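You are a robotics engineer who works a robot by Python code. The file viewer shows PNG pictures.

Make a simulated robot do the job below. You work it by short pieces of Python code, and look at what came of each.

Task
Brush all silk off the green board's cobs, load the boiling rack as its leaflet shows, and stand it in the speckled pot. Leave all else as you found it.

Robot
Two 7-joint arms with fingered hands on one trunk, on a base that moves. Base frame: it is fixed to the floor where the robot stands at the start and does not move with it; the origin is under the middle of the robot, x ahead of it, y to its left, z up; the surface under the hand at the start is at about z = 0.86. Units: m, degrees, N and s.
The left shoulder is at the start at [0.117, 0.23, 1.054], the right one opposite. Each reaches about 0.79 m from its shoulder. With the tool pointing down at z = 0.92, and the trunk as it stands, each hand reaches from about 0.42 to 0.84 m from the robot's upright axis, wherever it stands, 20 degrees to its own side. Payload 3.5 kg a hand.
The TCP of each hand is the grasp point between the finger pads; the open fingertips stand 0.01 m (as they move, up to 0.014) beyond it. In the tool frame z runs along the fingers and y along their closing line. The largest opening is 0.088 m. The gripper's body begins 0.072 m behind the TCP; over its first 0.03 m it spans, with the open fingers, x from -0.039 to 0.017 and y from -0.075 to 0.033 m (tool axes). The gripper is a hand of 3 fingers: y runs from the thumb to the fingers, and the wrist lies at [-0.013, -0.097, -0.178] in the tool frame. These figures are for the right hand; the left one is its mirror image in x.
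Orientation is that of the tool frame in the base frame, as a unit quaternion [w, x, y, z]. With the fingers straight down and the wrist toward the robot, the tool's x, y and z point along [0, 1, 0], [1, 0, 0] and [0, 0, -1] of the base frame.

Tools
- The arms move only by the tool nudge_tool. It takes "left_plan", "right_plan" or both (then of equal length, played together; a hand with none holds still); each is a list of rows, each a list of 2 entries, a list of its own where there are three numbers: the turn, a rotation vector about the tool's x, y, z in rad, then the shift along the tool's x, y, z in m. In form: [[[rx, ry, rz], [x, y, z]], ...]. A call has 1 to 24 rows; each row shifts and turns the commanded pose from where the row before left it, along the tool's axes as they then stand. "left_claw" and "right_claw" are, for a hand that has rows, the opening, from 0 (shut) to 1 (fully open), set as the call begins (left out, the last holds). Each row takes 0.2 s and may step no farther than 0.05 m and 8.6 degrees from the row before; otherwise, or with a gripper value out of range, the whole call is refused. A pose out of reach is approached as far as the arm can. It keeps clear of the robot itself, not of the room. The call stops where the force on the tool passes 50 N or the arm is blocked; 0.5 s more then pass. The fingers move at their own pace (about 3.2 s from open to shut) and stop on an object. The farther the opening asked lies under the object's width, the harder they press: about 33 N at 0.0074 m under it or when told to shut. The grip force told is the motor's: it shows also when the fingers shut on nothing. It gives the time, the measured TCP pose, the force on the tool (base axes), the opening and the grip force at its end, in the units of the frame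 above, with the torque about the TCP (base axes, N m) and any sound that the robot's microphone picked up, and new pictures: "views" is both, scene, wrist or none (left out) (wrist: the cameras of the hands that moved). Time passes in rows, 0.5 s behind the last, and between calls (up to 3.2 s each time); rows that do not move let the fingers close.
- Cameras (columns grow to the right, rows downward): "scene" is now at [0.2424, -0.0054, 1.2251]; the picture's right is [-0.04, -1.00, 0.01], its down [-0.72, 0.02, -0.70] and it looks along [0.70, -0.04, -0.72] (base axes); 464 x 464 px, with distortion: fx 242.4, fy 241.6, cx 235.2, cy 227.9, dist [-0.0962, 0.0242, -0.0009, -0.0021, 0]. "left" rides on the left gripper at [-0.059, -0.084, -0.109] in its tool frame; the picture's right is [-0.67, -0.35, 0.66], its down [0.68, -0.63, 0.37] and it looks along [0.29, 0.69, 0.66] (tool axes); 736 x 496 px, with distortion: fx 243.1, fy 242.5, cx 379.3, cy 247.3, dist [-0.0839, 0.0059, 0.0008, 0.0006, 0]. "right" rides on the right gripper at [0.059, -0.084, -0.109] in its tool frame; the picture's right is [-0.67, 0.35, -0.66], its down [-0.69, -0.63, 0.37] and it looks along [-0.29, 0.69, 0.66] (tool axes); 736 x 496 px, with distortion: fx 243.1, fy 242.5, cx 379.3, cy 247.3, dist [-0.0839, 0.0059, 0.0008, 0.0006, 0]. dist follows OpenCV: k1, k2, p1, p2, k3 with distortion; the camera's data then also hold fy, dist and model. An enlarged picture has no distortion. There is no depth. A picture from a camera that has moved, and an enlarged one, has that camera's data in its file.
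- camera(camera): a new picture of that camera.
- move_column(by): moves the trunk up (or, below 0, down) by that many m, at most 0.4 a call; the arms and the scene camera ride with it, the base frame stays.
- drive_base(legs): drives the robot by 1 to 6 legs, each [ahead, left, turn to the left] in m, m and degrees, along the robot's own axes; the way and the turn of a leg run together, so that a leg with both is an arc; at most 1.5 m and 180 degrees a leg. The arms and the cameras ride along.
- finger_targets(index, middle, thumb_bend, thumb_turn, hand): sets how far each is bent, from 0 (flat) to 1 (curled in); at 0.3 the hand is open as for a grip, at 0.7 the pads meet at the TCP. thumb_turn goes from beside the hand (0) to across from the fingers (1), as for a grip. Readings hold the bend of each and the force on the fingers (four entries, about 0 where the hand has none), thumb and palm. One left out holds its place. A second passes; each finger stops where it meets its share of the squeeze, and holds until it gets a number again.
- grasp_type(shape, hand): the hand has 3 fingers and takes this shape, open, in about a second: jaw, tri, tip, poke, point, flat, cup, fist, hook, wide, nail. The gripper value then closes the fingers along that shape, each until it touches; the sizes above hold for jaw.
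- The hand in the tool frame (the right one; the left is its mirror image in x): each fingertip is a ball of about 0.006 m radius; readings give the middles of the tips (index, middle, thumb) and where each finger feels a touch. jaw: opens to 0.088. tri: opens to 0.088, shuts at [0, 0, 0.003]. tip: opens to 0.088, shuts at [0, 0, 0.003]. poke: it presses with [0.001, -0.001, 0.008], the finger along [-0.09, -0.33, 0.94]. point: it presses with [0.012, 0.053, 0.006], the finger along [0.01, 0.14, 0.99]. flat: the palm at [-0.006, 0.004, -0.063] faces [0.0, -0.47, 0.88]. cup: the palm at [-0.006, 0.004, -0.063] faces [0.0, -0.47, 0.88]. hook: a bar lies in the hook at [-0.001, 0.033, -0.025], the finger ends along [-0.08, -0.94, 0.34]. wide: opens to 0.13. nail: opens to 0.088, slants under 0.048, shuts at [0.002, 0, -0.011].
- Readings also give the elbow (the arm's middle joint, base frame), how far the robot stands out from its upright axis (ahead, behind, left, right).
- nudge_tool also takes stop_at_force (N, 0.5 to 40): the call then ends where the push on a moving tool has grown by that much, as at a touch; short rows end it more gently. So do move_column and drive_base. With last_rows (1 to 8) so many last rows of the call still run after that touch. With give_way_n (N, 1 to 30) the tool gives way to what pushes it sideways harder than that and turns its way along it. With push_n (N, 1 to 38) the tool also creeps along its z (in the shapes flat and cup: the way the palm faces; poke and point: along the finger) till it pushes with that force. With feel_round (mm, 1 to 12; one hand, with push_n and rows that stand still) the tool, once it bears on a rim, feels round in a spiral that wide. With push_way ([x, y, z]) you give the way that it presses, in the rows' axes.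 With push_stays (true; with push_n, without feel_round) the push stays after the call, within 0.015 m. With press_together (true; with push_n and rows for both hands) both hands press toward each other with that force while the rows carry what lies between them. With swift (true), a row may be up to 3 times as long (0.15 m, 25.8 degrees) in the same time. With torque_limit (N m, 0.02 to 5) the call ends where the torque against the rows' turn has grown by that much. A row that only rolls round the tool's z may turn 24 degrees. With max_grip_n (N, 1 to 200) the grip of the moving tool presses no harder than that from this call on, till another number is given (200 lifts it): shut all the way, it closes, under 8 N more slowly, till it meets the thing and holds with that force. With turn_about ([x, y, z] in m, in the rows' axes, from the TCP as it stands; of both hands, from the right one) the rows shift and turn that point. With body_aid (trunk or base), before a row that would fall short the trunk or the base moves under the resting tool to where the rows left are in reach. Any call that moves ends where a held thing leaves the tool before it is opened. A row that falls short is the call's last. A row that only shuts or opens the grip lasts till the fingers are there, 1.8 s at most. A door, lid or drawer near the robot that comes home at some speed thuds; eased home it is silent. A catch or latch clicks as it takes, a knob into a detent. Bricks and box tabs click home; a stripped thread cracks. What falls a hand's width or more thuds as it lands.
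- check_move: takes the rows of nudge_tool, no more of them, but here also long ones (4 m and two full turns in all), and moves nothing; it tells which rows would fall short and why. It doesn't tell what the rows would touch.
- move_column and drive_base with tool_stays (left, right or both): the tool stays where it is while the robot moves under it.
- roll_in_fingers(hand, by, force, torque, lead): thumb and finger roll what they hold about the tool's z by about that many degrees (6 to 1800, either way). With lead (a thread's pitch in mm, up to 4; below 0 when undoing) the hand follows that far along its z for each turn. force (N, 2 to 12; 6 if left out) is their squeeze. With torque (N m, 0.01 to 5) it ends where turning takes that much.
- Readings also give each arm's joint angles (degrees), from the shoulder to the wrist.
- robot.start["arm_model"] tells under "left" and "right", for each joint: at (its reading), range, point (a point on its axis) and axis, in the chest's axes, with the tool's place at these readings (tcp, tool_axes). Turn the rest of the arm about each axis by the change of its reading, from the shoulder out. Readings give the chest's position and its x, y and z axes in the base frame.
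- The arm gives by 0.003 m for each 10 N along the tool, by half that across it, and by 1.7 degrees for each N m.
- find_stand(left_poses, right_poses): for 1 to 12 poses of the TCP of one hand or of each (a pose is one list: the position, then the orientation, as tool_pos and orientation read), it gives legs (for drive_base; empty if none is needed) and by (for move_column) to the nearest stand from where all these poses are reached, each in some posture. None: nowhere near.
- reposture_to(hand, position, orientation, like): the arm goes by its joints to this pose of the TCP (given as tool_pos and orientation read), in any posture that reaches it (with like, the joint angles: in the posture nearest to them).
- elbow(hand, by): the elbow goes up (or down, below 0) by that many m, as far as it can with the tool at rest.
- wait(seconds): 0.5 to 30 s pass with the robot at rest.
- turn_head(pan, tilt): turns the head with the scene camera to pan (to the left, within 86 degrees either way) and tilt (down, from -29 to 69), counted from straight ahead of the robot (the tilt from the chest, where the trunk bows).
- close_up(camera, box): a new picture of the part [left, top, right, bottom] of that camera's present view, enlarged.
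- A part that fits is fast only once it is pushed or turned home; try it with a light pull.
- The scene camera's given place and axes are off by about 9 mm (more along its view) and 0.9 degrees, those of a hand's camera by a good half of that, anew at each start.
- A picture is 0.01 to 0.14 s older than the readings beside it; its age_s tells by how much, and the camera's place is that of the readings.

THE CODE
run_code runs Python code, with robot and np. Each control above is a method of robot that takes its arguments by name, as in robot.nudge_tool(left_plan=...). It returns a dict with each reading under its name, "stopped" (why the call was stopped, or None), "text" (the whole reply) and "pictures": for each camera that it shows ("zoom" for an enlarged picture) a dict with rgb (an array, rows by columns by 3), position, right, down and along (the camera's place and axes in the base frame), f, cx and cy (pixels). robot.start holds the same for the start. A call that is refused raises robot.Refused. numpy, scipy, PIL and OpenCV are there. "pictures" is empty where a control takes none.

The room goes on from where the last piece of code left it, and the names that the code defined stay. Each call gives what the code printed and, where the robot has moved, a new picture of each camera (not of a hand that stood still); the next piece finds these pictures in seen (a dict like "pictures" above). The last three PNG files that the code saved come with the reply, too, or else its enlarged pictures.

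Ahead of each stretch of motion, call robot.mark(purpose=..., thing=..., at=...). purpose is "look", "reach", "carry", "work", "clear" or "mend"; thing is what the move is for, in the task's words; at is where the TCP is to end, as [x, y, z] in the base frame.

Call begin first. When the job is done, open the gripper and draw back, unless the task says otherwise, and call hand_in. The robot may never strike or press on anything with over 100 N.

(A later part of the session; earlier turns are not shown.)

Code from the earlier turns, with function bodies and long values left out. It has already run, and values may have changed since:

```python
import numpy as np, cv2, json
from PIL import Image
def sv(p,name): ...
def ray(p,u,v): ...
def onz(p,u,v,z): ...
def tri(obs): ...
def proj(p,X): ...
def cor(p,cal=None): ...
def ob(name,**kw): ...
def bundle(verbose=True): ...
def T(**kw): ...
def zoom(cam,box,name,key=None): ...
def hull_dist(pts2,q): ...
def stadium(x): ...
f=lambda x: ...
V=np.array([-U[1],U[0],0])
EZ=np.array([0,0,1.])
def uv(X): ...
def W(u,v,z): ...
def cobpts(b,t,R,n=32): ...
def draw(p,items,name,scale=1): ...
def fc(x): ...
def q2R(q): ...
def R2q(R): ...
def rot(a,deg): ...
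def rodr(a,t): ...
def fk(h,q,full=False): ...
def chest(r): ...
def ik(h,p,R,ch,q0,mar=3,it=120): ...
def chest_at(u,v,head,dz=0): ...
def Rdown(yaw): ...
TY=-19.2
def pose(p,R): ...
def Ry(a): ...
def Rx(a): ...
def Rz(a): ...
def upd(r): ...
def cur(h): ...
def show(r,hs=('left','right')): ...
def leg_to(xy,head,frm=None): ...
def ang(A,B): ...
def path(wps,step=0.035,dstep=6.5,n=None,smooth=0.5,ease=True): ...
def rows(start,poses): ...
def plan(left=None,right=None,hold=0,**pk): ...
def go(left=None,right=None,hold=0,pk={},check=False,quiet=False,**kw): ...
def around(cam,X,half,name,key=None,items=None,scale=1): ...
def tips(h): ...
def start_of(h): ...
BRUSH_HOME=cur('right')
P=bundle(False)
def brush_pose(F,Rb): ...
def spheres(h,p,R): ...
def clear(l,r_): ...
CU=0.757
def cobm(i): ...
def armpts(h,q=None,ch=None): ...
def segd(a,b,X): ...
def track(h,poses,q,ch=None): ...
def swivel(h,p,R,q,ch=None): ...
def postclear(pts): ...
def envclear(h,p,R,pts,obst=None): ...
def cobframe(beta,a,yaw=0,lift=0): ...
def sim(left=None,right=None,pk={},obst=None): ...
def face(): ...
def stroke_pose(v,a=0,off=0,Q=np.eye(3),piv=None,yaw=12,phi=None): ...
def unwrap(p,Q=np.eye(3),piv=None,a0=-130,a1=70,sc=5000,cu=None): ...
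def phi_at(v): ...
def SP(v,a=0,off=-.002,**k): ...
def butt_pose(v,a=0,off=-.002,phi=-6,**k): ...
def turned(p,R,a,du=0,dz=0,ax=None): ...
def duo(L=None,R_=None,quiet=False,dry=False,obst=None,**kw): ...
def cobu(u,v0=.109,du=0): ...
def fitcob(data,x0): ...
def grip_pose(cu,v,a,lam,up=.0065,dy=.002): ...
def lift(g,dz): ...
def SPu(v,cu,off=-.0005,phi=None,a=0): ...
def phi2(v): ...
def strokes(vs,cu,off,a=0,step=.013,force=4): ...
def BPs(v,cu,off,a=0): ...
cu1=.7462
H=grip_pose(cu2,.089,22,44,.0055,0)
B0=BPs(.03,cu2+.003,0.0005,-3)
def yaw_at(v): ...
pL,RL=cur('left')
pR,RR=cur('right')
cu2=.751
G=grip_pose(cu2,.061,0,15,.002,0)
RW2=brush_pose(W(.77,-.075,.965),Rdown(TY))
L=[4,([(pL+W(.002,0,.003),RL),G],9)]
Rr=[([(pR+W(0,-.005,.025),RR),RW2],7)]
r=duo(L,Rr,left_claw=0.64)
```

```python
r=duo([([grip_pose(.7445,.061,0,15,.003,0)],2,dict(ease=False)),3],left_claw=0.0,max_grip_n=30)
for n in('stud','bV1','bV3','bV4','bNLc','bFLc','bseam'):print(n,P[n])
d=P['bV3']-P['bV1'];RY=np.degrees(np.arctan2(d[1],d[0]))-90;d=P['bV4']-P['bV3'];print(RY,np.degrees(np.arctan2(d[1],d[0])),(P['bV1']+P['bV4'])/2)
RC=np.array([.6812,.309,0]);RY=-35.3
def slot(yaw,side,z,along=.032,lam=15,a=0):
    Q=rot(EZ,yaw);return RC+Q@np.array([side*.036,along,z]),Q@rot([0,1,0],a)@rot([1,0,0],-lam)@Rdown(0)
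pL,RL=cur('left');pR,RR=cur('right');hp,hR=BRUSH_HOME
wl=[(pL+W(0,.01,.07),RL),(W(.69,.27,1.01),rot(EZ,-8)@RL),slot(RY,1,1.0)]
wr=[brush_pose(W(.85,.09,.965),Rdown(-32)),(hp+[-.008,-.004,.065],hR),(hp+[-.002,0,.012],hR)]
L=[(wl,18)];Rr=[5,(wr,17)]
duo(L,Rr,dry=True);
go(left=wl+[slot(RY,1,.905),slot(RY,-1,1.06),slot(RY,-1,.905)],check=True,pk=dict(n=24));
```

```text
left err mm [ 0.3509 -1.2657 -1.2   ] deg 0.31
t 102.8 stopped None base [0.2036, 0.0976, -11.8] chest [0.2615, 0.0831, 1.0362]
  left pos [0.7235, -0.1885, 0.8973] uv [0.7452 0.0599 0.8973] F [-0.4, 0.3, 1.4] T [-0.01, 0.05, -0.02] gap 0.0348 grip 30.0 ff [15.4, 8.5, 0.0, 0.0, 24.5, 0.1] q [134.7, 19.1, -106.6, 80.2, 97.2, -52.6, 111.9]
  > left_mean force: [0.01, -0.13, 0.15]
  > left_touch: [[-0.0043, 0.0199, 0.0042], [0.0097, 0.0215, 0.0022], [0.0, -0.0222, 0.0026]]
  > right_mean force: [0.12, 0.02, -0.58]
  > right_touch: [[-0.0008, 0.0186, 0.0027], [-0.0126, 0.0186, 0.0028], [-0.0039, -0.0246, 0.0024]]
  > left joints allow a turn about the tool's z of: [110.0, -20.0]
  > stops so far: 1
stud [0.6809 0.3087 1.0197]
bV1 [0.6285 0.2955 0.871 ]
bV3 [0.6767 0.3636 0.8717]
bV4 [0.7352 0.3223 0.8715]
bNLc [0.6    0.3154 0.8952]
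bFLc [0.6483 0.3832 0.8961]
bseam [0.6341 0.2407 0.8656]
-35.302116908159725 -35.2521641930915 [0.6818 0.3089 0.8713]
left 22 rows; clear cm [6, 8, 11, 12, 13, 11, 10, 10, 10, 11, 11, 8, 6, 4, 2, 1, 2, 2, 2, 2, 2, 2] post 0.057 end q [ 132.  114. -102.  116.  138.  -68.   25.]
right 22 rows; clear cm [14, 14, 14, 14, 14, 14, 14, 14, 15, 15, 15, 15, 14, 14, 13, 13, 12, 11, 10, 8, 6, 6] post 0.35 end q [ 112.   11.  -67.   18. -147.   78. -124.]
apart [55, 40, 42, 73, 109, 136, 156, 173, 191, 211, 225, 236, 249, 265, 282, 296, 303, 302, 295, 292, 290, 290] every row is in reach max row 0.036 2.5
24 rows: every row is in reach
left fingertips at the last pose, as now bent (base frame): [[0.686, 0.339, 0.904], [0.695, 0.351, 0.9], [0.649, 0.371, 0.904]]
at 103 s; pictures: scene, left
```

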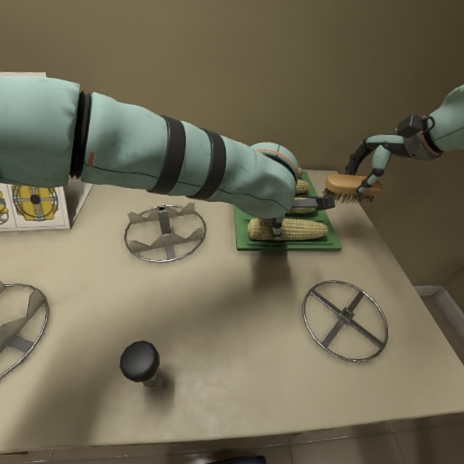

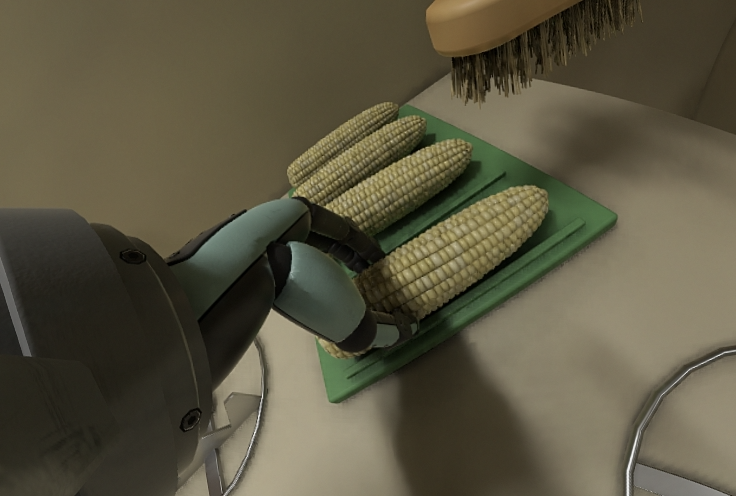

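```python
wl=[(pL+W(0,.01,.07),RL),(W(.70,.27,1.01),rot(EZ,-8)@RL),slot(RY,3.2,1.02,along=.02),slot(RY,1.1,1.0,along=.035)]
L=[(wl,20)];Rr=[5,(wr,17)]
duo(L,Rr,dry=True)
robot.mark(purpose='carry',thing='first cob to the rack; brush back to its place',at=slot(RY,1,.905)[0].tolist())
r=duo(L,Rr)
upd(robot.turn_head(pan=38,tilt=30))
def rackm(yaw=RY,z0=.863,c=None):
    c=RC if c is None else c;Q=rot(EZ,yaw);out=[]
    for y in(-.0415,.0415):
        out.append(('line',[c+Q@np.array([x,y,z0+z]) for x,z in((-.07,0),(-.07,.0325),(-.06,.0325),(-.036,.0085),(-.012,.0325),(.012,.0325),(.036,.0085),(.06,.0325),(.07,.0325),(.07,0))]))
    out.append(('line',[c+EZ*z0,c+EZ*1.0195]));return out
around('left',RC+EZ*.93,150,'a.png','r12L',rackm());around('scene',RC+EZ*.95,90,'b.png','r12S',rackm()+[('pts',tips('left'))],1.5);
```

```text
left 22 rows; clear cm [6, 8, 11, 12, 13, 11, 10, 9, 10, 10, 11, 11, 10, 8, 8, 7, 5, 3, 3, 2, 2, 2] post 0.08 end q [127. 113. -98. 115. 139. -67.  24.]
right 22 rows; clear cm [14, 14, 14, 14, 14, 14, 14, 14, 15, 15, 15, 15, 14, 14, 13, 13, 12, 11, 10, 8, 6, 6] post 0.35 end q [ 112.   11.  -67.   18. -147.   78. -124.]
apart [55, 41, 39, 65, 98, 123, 140, 153, 168, 184, 201, 209, 216, 225, 236, 248, 261, 274, 284, 290, 289, 288] every row is in reach max row 0.033 2.5
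left err mm [0.0559 1.9183 0.    ] deg 0.22
right err mm [ 3.1  0.5 -1.5] deg 0.59
t 108.7 stopped None base [0.2036, 0.0976, -11.8] chest [0.264, 0.0864, 1.0365]
  left pos [0.7338, 0.3166, 1.0] uv [0.5889 0.5403 1.    ] F [-0.3, 0.2, -2.4] T [0.07, -0.01, 0.03] gap 0.0308 grip 29.9 ff [15.2, 9.9, 0.0, 0.1, 25.4, 0.1] q [125.7, 113.8, -95.3, 116.5, 138.5, -68.2, 26.0]
  right pos [0.9698, -0.0836, 0.9102] uv [0.9433 0.24   0.9102] F [0.3, -0.1, -0.6] T [0.0, 0.0, 0.0] gap 0.0304 grip 32.9 ff [22.1, 11.7, 0.0, 0.1, 33.7, 0.0] q [112.5, 11.7, -73.1, 19.7, -141.4, 77.6, -122.7]
  > left_touch: [[-0.004, 0.0187, 0.0034], [0.0092, 0.0193, 0.0013], [0.0016, -0.0214, 0.0032]]
  > right_touch: [[-0.0004, 0.0197, 0.0037], [-0.0133, 0.0183, 0.0026], [-0.0042, -0.0252, 0.0021]]
  > left joints allow a turn about the tool's z of: [30.0, -120.0]
  > right joints allow a turn about the tool's z of: [0.0, -50.0]
  > stops so far: 1
at 110 s; pictures: scene, right, left, a.png, b.png
```

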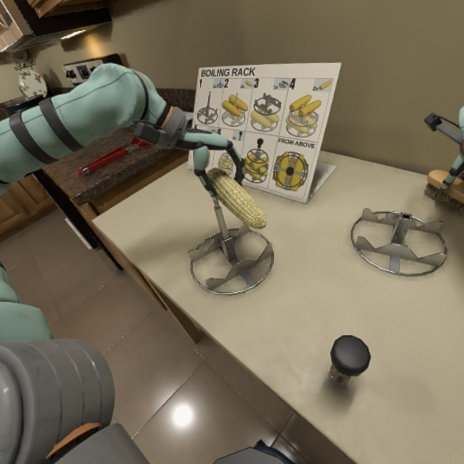

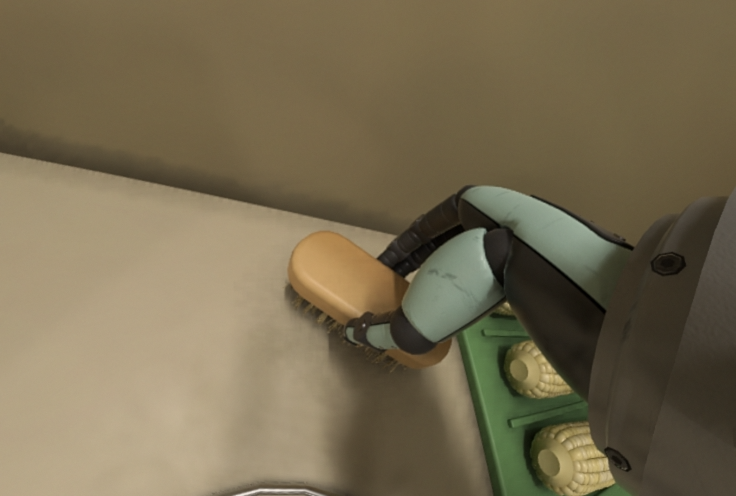

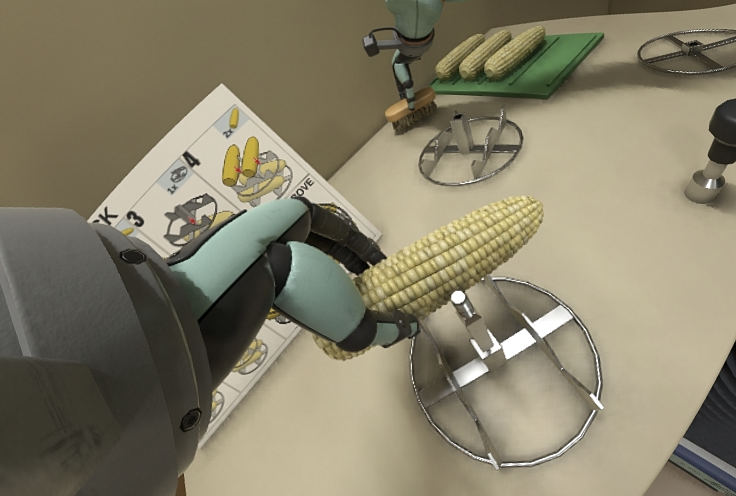

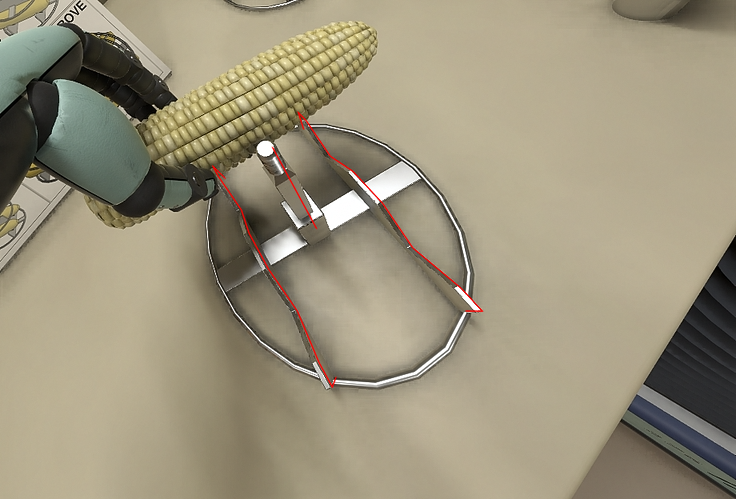

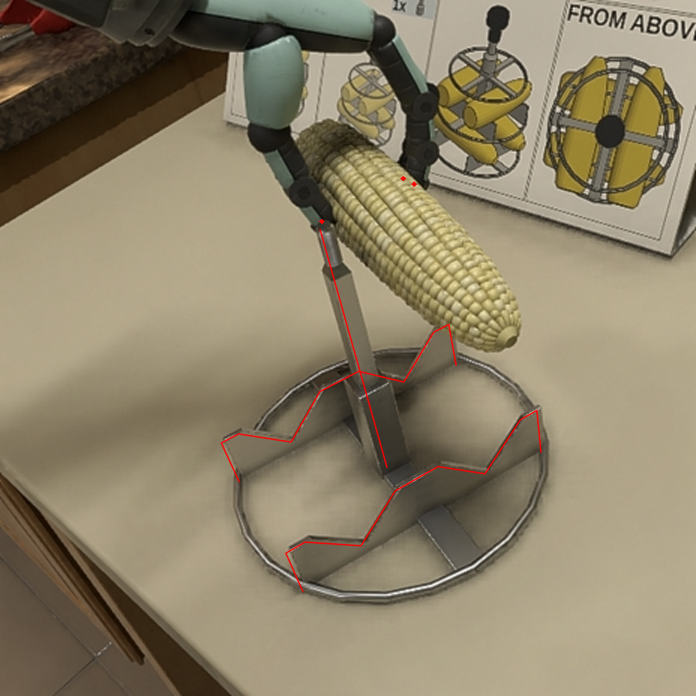

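```python
p=zoom('scene',[188,62,288,142],None);Image.fromarray(cv2.resize(p['rgb'],None,fx=2,fy=2,interpolation=cv2.INTER_CUBIC)).save('a.png')
p=zoom('scene',[235,72,340,200],None);Image.fromarray(cv2.resize(p['rgb'],None,fx=2,fy=2,interpolation=cv2.INTER_CUBIC)).save('b.png')
zoom('left',[410,0,620,130],'c.png');
print(T(r12L=(265,148),r12S=(325/1.5,227/1.5)))
```

```text
(array([0.6847, 0.3092, 1.0172]), array([0.0006, 0.0006]))
at 110 s; pictures: a.png, b.png, c.png
```

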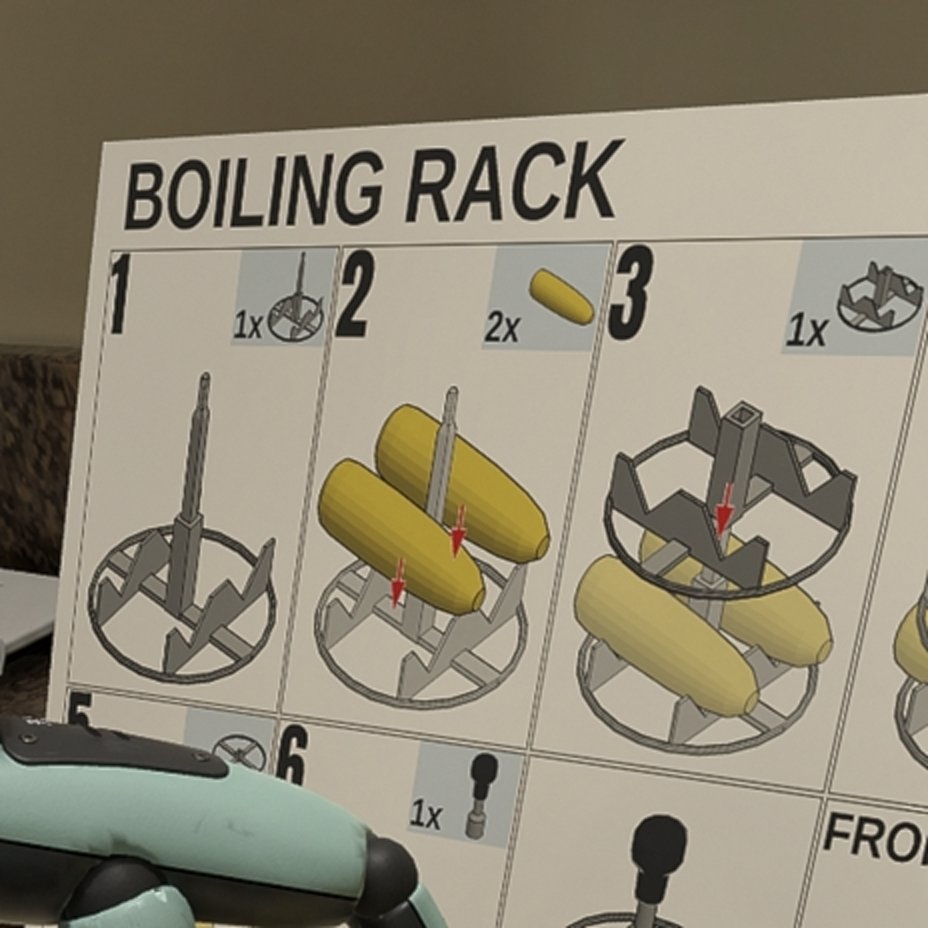

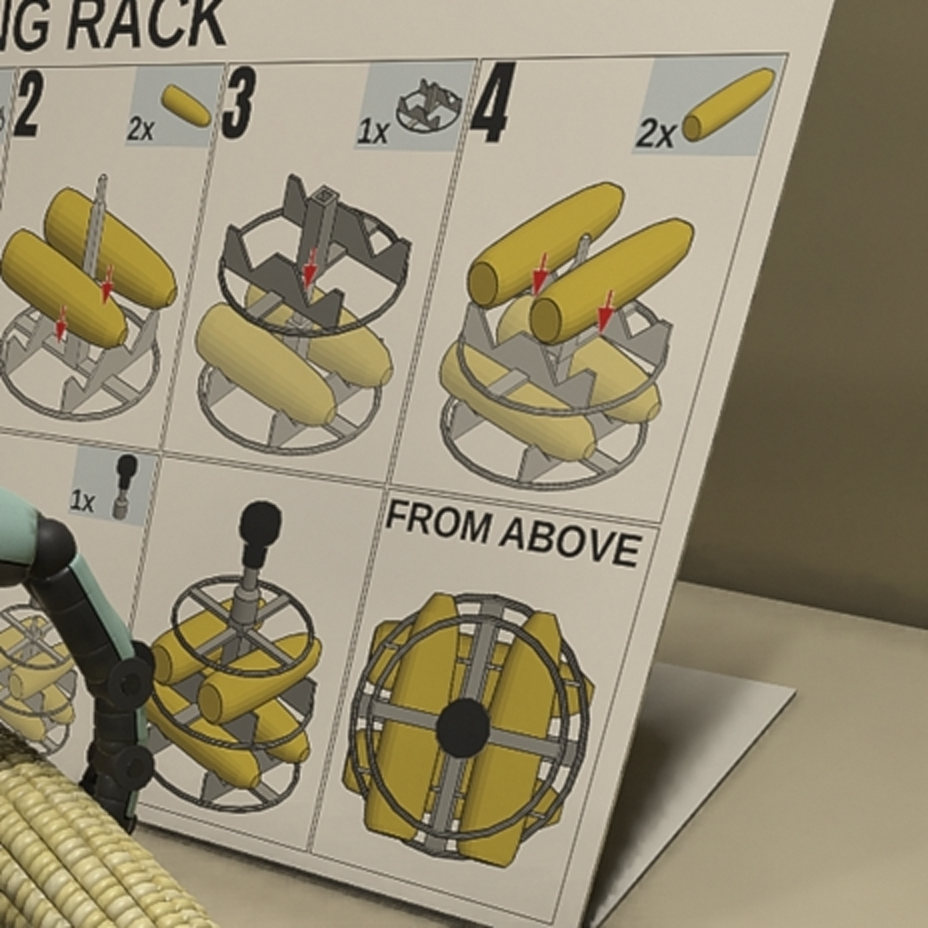

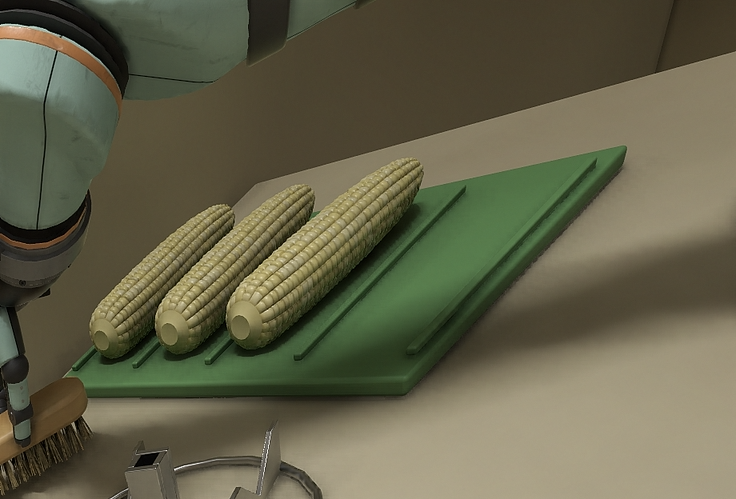

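```python
RC=np.array([.6835,.309,0])
robot.mark(purpose='carry',thing='first cob into the rack; brush onto the table',at=slot(RY,1,.905)[0].tolist())
r=duo([([slot(RY,1.04,.95,along=.032),slot(RY,1,.916,along=.031)],7)],[([(hp+[-.002,0,.0005],hR)],5)])
r=go(left=[slot(RY,1,.898,along=.031)],pk=dict(step=.004,ease=False),stop_at_force=3.5)
around('left',RC+EZ*.90,170,'a.png','r13L',rackm());around('scene',RC+EZ*.95,90,'b.png','r13S',rackm()+[('pts',tips('left'))],1.5);
```

```text
left err mm [ 0.8055 -0.3974  0.7   ] deg 0.42
right err mm [-1.1 -0.4 -0.6] deg 0.16
t 112.2 stopped None base [0.2036, 0.0976, -11.8] chest [0.2639, 0.0864, 1.0365]
  left pos [0.7316, 0.3131, 0.9167] uv [0.5879 0.5363 0.9167] F [-1.2, -0.6, -2.1] T [0.01, 0.02, 0.0] gap 0.0303 grip 29.8 ff [15.8, 10.1, 0.0, 0.1, 26.5, 0.1] q [115.9, 113.8, -101.4, 122.0, 127.9, -49.7, 17.2]
  right pos [0.9656, -0.0845, 0.8996] uv [0.9397 0.2378 0.8996] F [0.1, 0.4, 0.5] T [-0.02, -0.01, -0.01] gap 0.0304 grip 33.0 ff [22.0, 11.8, 0.0, 0.0, 33.9, 0.0] q [110.5, 15.9, -74.3, 29.0, -142.8, 78.9, -117.9]
  > left_touch: [[-0.0025, 0.0198, 0.0039], [0.0104, 0.0205, 0.0022], [0.001, -0.0222, 0.003]]
  > right_touch: [[-0.0001, 0.0193, 0.0028], [-0.0132, 0.0181, 0.0028], [-0.0037, -0.0244, 0.0018]]
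  > left joints allow a turn about the tool's z of: [30.0, -130.0]
  > right joints allow a turn about the tool's z of: [0.0, -60.0]
  > stops so far: 1
left err mm [-0.8945 -0.3974  6.1   ] deg 0.26
t 113.8 stopped stopped in row 5 (left hand): the force on the tool changed by as much as was asked; the commanded pose now lies on the row's line, as far along as the tool got base [0.2036, 0.0976, -11.8] chest [0.264, 0.0862, 1.0365]
  left pos [0.7299, 0.3131, 0.9041] uv [0.5863 0.5357 0.9041] F [0.6, -0.5, -1.7] T [-0.02, 0.01, 0.06] gap 0.0298 grip 30.0 ff [16.9, 10.4, 0.1, 0.1, 26.6, 0.1] q [114.2, 113.6, -102.1, 122.4, 126.5, -47.2, 16.1]
  > left_touch: [[-0.0028, 0.0198, 0.004], [0.0109, 0.0213, 0.0036], [0.0018, -0.0214, 0.003]]
  > right_touch: [[0.0002, 0.0206, 0.0024], [-0.0134, 0.0188, 0.0039], [-0.0045, -0.0239, 0.002]]
  > left joints allow a turn about the tool's z of: [30.0, -130.0]
  > stops so far: 1
  > stopped in row 5 (left hand): the force on the tool changed by as much as was asked; the commanded pose now lies on the row's line, as far along as the tool got
at 114 s; pictures: scene, right, left, a.png, b.png
```

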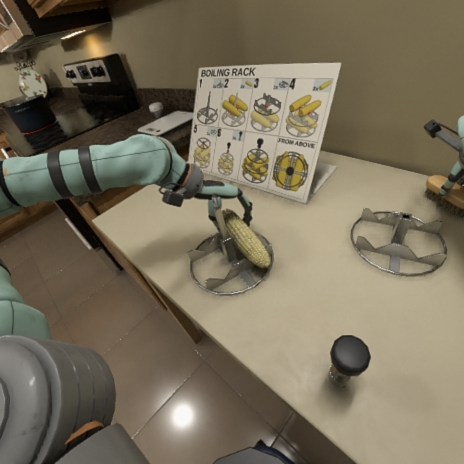

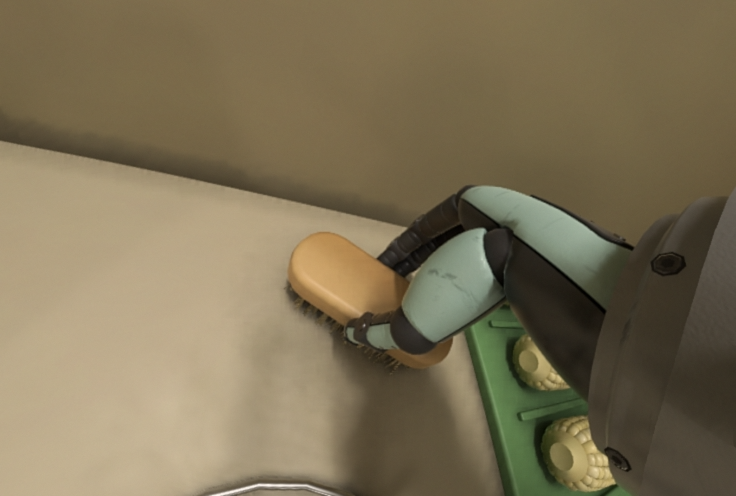

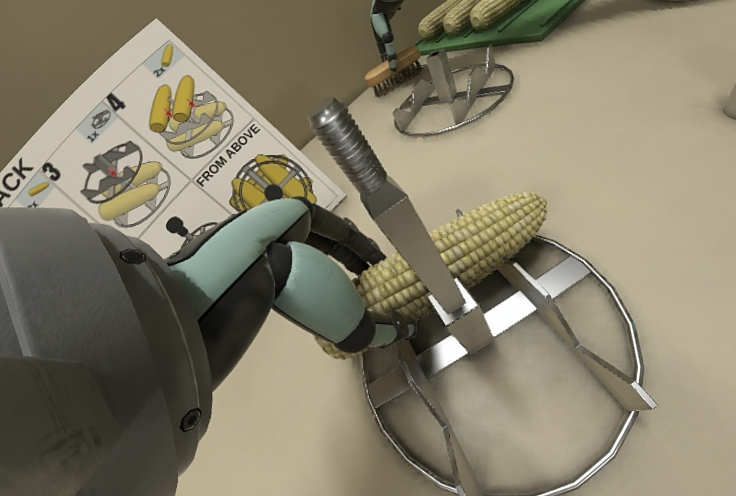

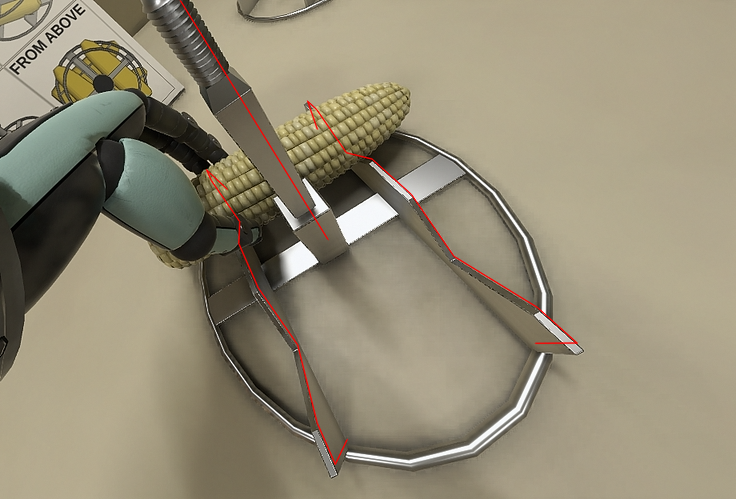

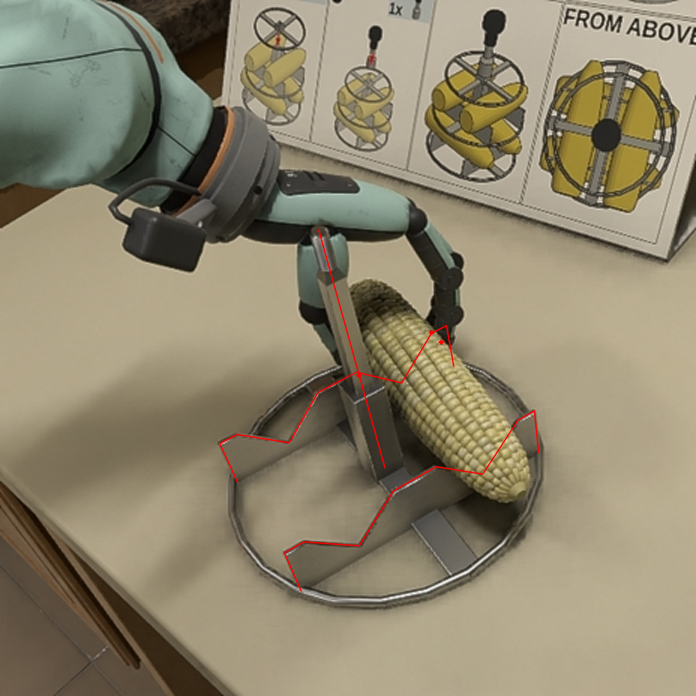

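```python
zoom('left',[270,80,450,260],'c.png','post13L')
pL,RL=cur('left');pR,RR=cur('right')
G2=grip_pose(.829,.06,-8,15,.003,0)
RWT=(W(.86,-.13,1.02),Rdown(TY))
wl=[slot(RY,1.1,.98,along=.038),slot(RY,2.2,1.04,along=.04),(W(.75,.28,1.02),rot(EZ,-6)@G2[1]),(G2[0]+rot(V,-8)@W(0,.015,.065),G2[1])]
wr=[(pR+[-.005,-.003,.065],RR),(W(.90,.08,1.02),Rdown(-32)@Ry(8)),RWT]
L=[4,(wl,20)];Rr=[4,(wr,15)]
duo(L,Rr,dry=True)
robot.mark(purpose='clear',thing='first cob and brush; on to the second cob',at=wl[-1][0].tolist())
r=duo(L,Rr,left_claw=0.62,right_claw=0.66)
around('scene',RC+EZ*.93,70,'a.png','r14S',rackm(),1.5)
def cobi(u,v0=.109,du=0): return cobu(u,v0,du)
around('left',G2[0]-V*.02,150,'b.png','c14L',[('hull',cobu(.829)),('hull',cobu(.898)),('hull',cobu(.9685)),('pts',tips('left'))]);
```

```text
left 24 rows; clear cm [1, 1, 1, 1, 1, 2, 2, 4, 6, 7, 8, 9, 11, 11, 11, 11, 10, 10, 10, 10, 10, 11, 11, 11] post 0.028 end q [129.  18. -97.  63.  95. -58.  97.]
right 24 rows; clear cm [4, 4, 4, 4, 6, 9, 11, 13, 14, 15, 16, 17, 17, 17, 17, 17, 17, 17, 17, 17, 17, 17, 17, 17] post 0.351 end q [ 117.   83.  -87.   80. -113.   78. -169.]
apart [301, 301, 301, 301, 300, 300, 300, 299, 299, 291, 283, 277, 273, 270, 269, 257, 243, 223, 195, 159, 124, 96, 78, 69] every row is in reach max row 0.036 3.8
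left err mm [0.2844 1.5899 1.0618] deg 0.51
right err mm [-3.011  -2.3058 -1.8   ] deg 0.54
t 120.7 stopped None base [0.2036, 0.0976, -11.8] chest [0.2634, 0.0825, 1.0348]
  left pos [0.7989, -0.1971, 0.9639] uv [0.8193 0.0766 0.9639] F [-0.2, -1.0, 0.3] T [-0.04, -0.01, 0.0] gap 0.0541 grip 0.0 ff [0.0, 0.1, 0.0, 0.0, 0.1, 0.1] q [129.9, 19.7, -96.4, 64.7, 95.5, -58.4, 97.5]
  right pos [0.7664, -0.4079, 1.0182] uv [ 0.8579 -0.1332  1.0182] F [0.3, 0.1, 0.9] T [0.03, 0.0, -0.04] gap 0.0576 grip 0.1 ff [0.0, 0.0, 0.0, 0.1, 0.0, 0.1] q [108.7, 83.2, -73.1, 81.8, -120.5, 84.8, -170.7]
  > left joints allow a turn about the tool's z of: [80.0, -20.0]
  > right joints allow a turn about the tool's z of: [100.0, 0.0]
  > stops so far: 1
at 121 s; pictures: scene, right, left, c.png, a.png, b.png
```

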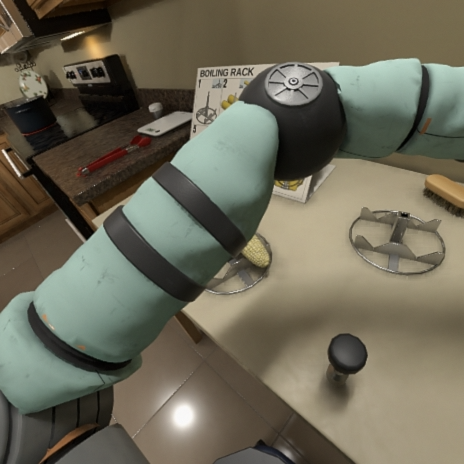

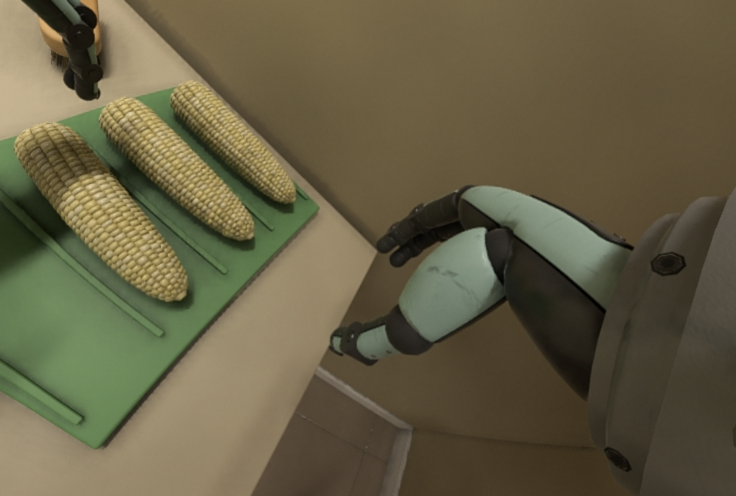

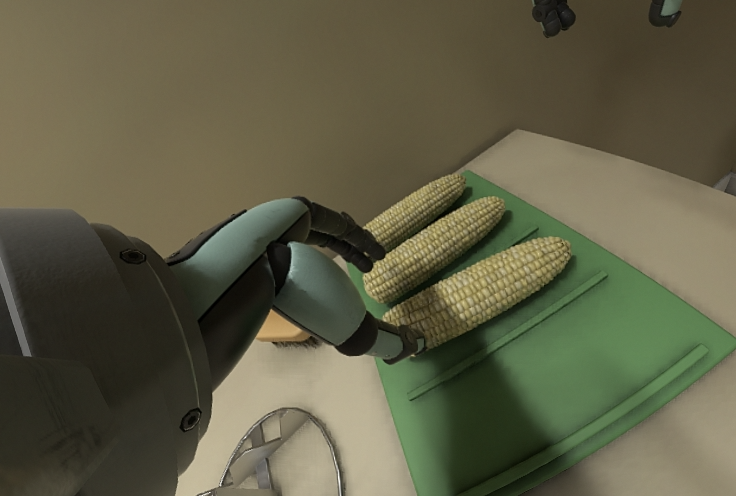

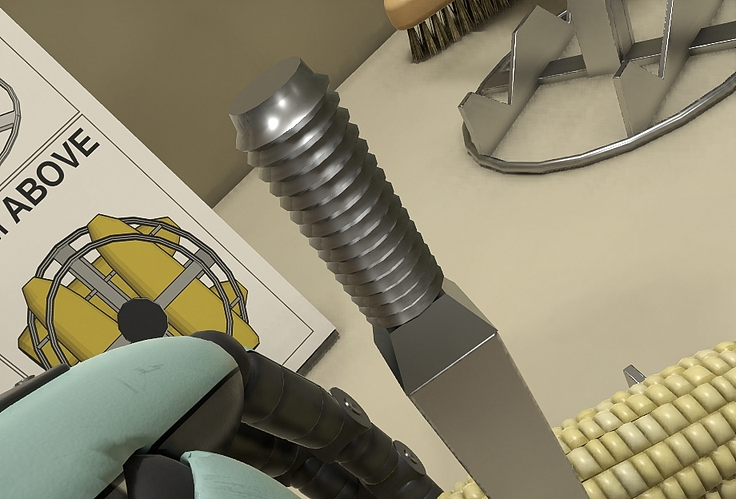

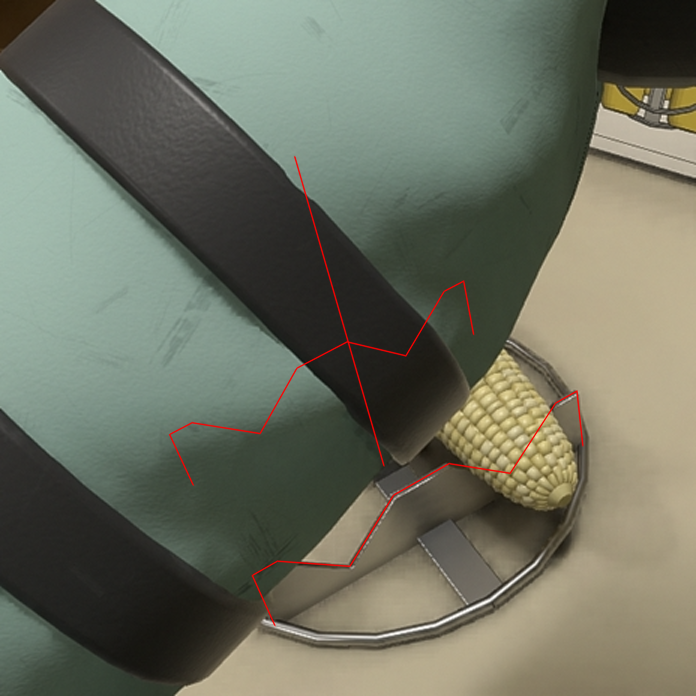

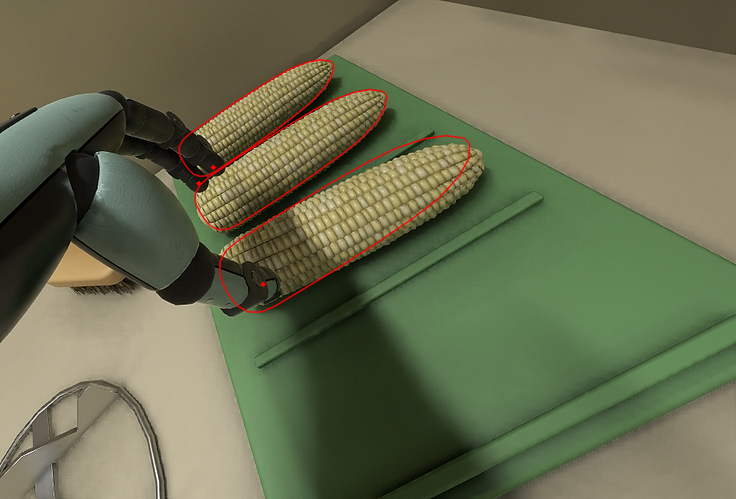

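```python
G2=grip_pose(.828,.059,-8,15,.004,0);G2=(G2[0],rot(EZ,-4)@G2[1])
L=[([(G2[0]+rot(V,-8)@W(0,.002,.025),G2[1]),G2],7)]
duo(L,dry=True)
robot.mark(purpose='reach',thing='second cob',at=G2[0].tolist())
r=duo(L)
around('left',G2[0]-V*.02,150,'b.png',None,[('hull',cobu(.832,.109,-.012)),('pts',tips('left'))]);
if not r['stopped'] and np.linalg.norm(r['left_contact_force'])<3:
    r=duo([5],left_claw=0.0,max_grip_n=30)
print(T(r12L=(265,148),r12S=(325/1.5,227/1.5),post13L=(265,86)),T(r12L=(265,148),post13L=(265,86)),T(base5L=(122,239),r12L=(265,148),post13L=(265,86)))
```

```text
left 7 rows; clear cm [10, 9, 8, 7, 6, 5, 4] post 0.125 end q [123.  14. -98.  59.  89. -51.  93.]
apart [72, 75, 80, 87, 93, 98, 100] every row is in reach max row 0.014 1.2
left err mm [-0.721  -0.7997 -0.4611] deg 0.45
t 123.2 stopped None base [0.2036, 0.0976, -11.8] chest [0.263, 0.082, 1.0365]
  left pos [0.8001, -0.2172, 0.899] uv [0.827 0.058 0.899] F [0.3, 0.8, 0.5] T [0.03, 0.02, -0.03] gap 0.0541 grip 0.0 ff [0.0, 0.0, 0.0, 0.1, 0.1, 0.1] q [123.4, 14.2, -98.4, 60.2, 87.8, -50.7, 94.6]
  > left joints allow a turn about the tool's z of: [70.0, -20.0]
  > stops so far: 1
left err mm [ 0.1 -0.1  0.1] deg 0.20
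t 125.2 stopped None base [0.2036, 0.0976, -11.8] chest [0.263, 0.082, 1.0365]
  left pos [0.8002, -0.2173, 0.8991] uv [0.8272 0.0579 0.8991] F [0.4, 0.2, -0.9] T [-0.01, 0.02, 0.04] gap 0.0305 grip 29.8 ff [19.1, 10.5, 0.0, 0.0, 29.3, 0.0] q [123.4, 14.2, -98.4, 60.2, 87.8, -50.6, 94.7]
  > left_mean force: [0.26, 0.17, -0.1]
  > left_touch: [[-0.0063, 0.0207, 0.0039], [0.0098, 0.0215, 0.0036], [0.0003, -0.0212, 0.0021]]
  > right_mean force: [-0.41, 0.02, -0.16]
  > left joints allow a turn about the tool's z of: [70.0, -20.0]
  > stops so far: 1
(array([0.6849, 0.3097, 1.0181]), array([0.001 , 0.001 , 0.0014])) (array([0.6838, 0.3109, 1.0195]), array([0.0007, 0.0007])) (array([0.6831, 0.3108, 1.0188]), array([0.0016, 0.0007, 0.0014]))
at 125 s; pictures: scene, left, b.png
```

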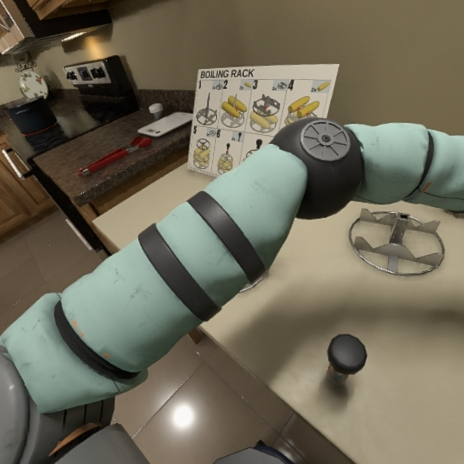

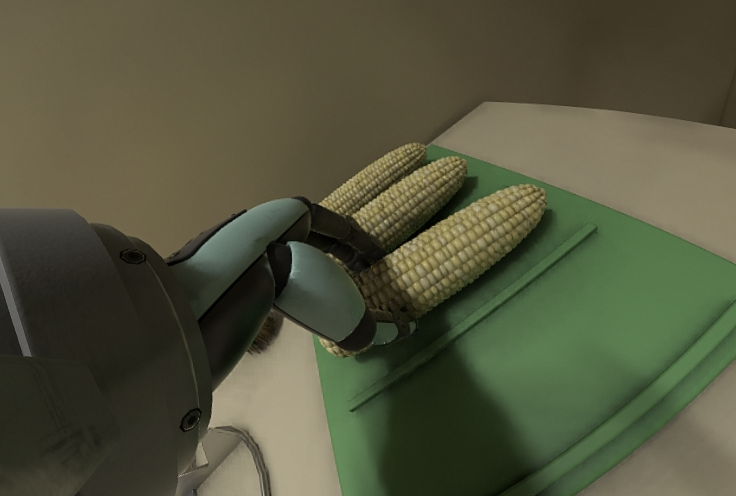

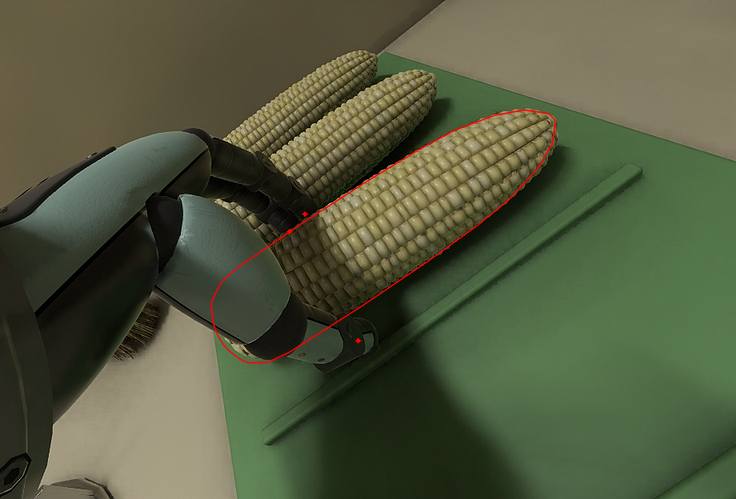

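```python
RC=np.array([.6835,.310,0])
pL,RL=cur('left')
wl=[(pL+W(-.008,.006,.07),RL),(W(.66,.28,1.04),slot(RY,1,1,a=-3)[1]),slot(RY,-1.1,1.075,along=.0,a=-3),slot(RY,-1.1,1.05,along=.035,a=-3),slot(RY,-1.08,.97,along=.034,a=-3)]
L=[(wl,24)]
ps=duo(L,dry=True)
for p,R in ps['left'][-10:]: print(rot(EZ,-RY)@(p-RC),end=' ')
robot.mark(purpose='carry',thing='second cob to the rack',at=slot(RY,-1,.905)[0].tolist())
r=duo(L)
around('left',RC+EZ*.93,150,'a.png','r15L',rackm());around('scene',RC+EZ*.95,90,'b.png','r15S',rackm()+[('pts',tips('left'))],1.5);
```

```text
left 24 rows; clear cm [6, 9, 11, 11, 10, 10, 11, 12, 12, 12, 13, 14, 12, 10, 9, 8, 7, 7, 6, 6, 4, 2, 2, 2] post 0.099 end q [ 132.  132. -105.  127.  138.  -69.   17.]
apart [92, 78, 77, 103, 136, 170, 205, 239, 264, 290, 319, 351, 383, 416, 449, 482, 516, 549, 582, 607, 620, 624, 627, 628] every row is in reach max row 0.035 1.7
[ 0.0685 -0.0975  1.0576] [ 0.0428 -0.0742  1.0617] [ 0.017  -0.051   1.0659] [-0.0088 -0.0278  1.07  ] [-0.0316 -0.0039  1.0713] [-0.0393  0.0214  1.0576] [-0.0394  0.0338  1.0295] [-0.0391  0.0344  1.    ] [-0.039   0.0341  0.98  ] [-0.0389  0.034   0.97  ] left err mm [ 4.7843 -0.2158 -1.1   ] deg 0.56
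t 131.1 stopped None base [0.2036, 0.0976, -11.8] chest [0.2621, 0.085, 1.0367]
  left pos [0.6762, 0.36, 0.9689] uv [0.5202 0.5624 0.9689] F [1.0, -0.6, -2.2] T [-0.01, 0.0, 0.02] gap 0.0306 grip 29.9 ff [18.6, 9.9, 0.1, 0.0, 28.8, 0.0] q [129.6, 131.0, -103.0, 126.2, 138.5, -67.7, 16.3]
  > left_touch: [[-0.006, 0.0202, 0.0043], [0.0088, 0.0209, 0.0043], [-0.0018, -0.021, 0.0021]]
  > left joints allow a turn about the tool's z of: [40.0, -100.0]
  > stops so far: 1
at 131 s; pictures: scene, left, a.png, b.png
```

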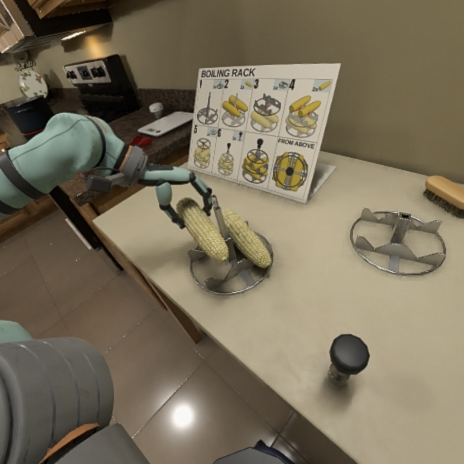

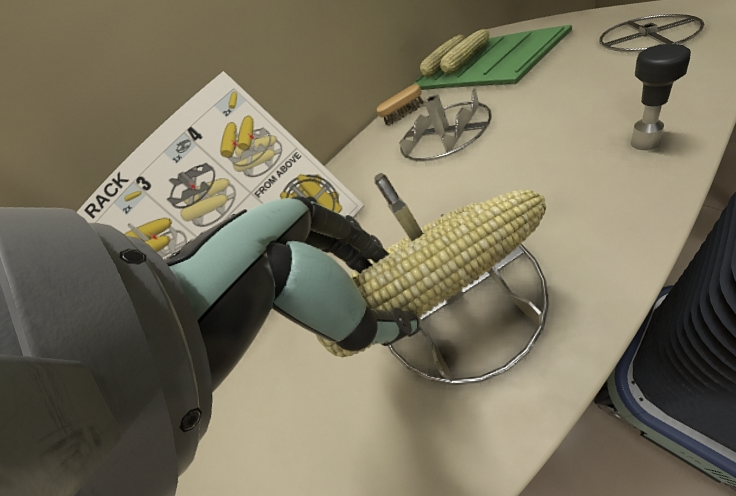

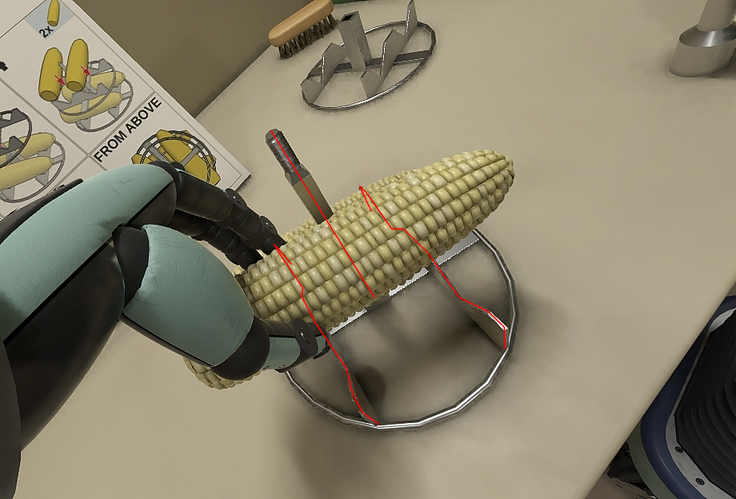

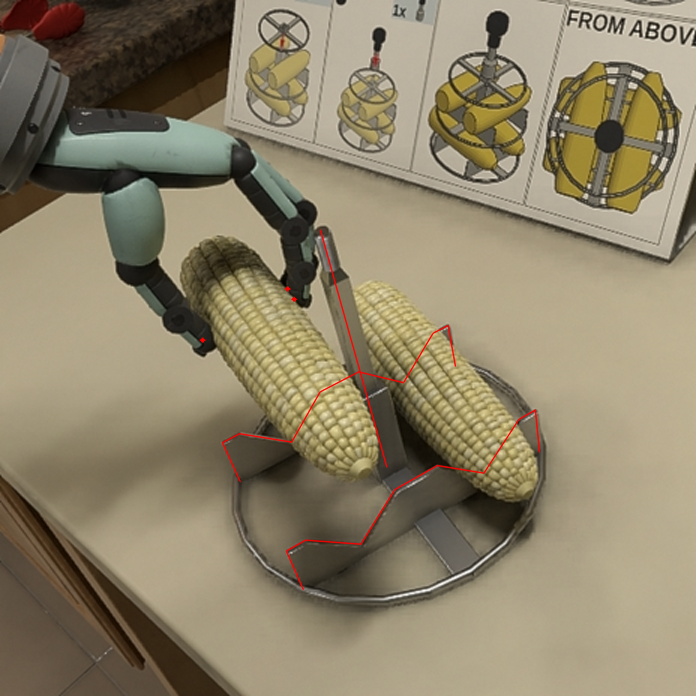

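```python
r=duo([([slot(RY,-1.02,.913,along=.031,a=-3)],6)])
r=go(left=[slot(RY,-1.02,.898,along=.031,a=-3)],pk=dict(step=.004,ease=False),stop_at_force=3.5)
around('scene',RC+EZ*.93,75,'b.png','r16S',rackm()+[('pts',tips('left'))],1.5);zoom('left',[270,40,450,220],'c.png','post16L')
for n in('slv','mV1','mV2','mV3','mV4'):print(n,P[n])
```

```text
left err mm [-1.545  -1.2192  0.3   ] deg 0.32
t 132.6 stopped None base [0.2036, 0.0976, -11.8] chest [0.262, 0.0849, 1.035]
  left pos [0.6699, 0.3553, 0.9133] uv [0.5158 0.5558 0.9133] F [-0.7, 0.6, -1.3] T [0.02, -0.02, 0.03] gap 0.0306 grip 30.1 ff [18.5, 9.9, 0.0, 0.0, 28.9, 0.0] q [127.5, 132.1, -112.2, 130.1, 129.6, -56.5, 11.0]
  > left_touch: [[-0.0062, 0.0208, 0.004], [0.0089, 0.0209, 0.0037], [-0.0011, -0.0205, 0.0017]]
  > left joints allow a turn about the tool's z of: [50.0, -100.0]
  > stops so far: 1
left err mm [-0.845   1.6808  5.2   ] deg 0.29
t 134.0 stopped stopped in row 4 (left hand): the force on the tool changed by as much as was asked; the commanded pose now lies on the row's line, as far along as the tool got base [0.2036, 0.0976, -11.8] chest [0.262, 0.085, 1.0349]
  left pos [0.6706, 0.3582, 0.9032] uv [0.5155 0.5588 0.9032] F [0.4, 1.2, -2.4] T [0.04, -0.01, -0.03] gap 0.0304 grip 30.4 ff [19.3, 9.4, 0.0, 0.0, 29.0, 0.0] q [126.6, 131.9, -113.6, 130.0, 128.7, -54.4, 9.2]
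  > left_touch: [[-0.0042, 0.0199, 0.0031], [0.0084, 0.0193, 0.0039], [-0.0007, -0.0205, 0.0019]]
  > left joints allow a turn about the tool's z of: [40.0, -100.0]
  > stops so far: 1
  > stopped in row 4 (left hand): the force on the tool changed by as much as was asked; the commanded pose now lies on the row's line, as far along as the tool got
slv [0.815  0.0154 0.9267]
mV1 [0.7747 0.0532 0.8723]
mV2 [ 0.772  -0.0184  0.8717]
mV3 [0.8588 0.0492 0.8721]
mV4 [ 0.8558 -0.0223  0.8719]
at 134 s; pictures: scene, left, b.png, c.png
```

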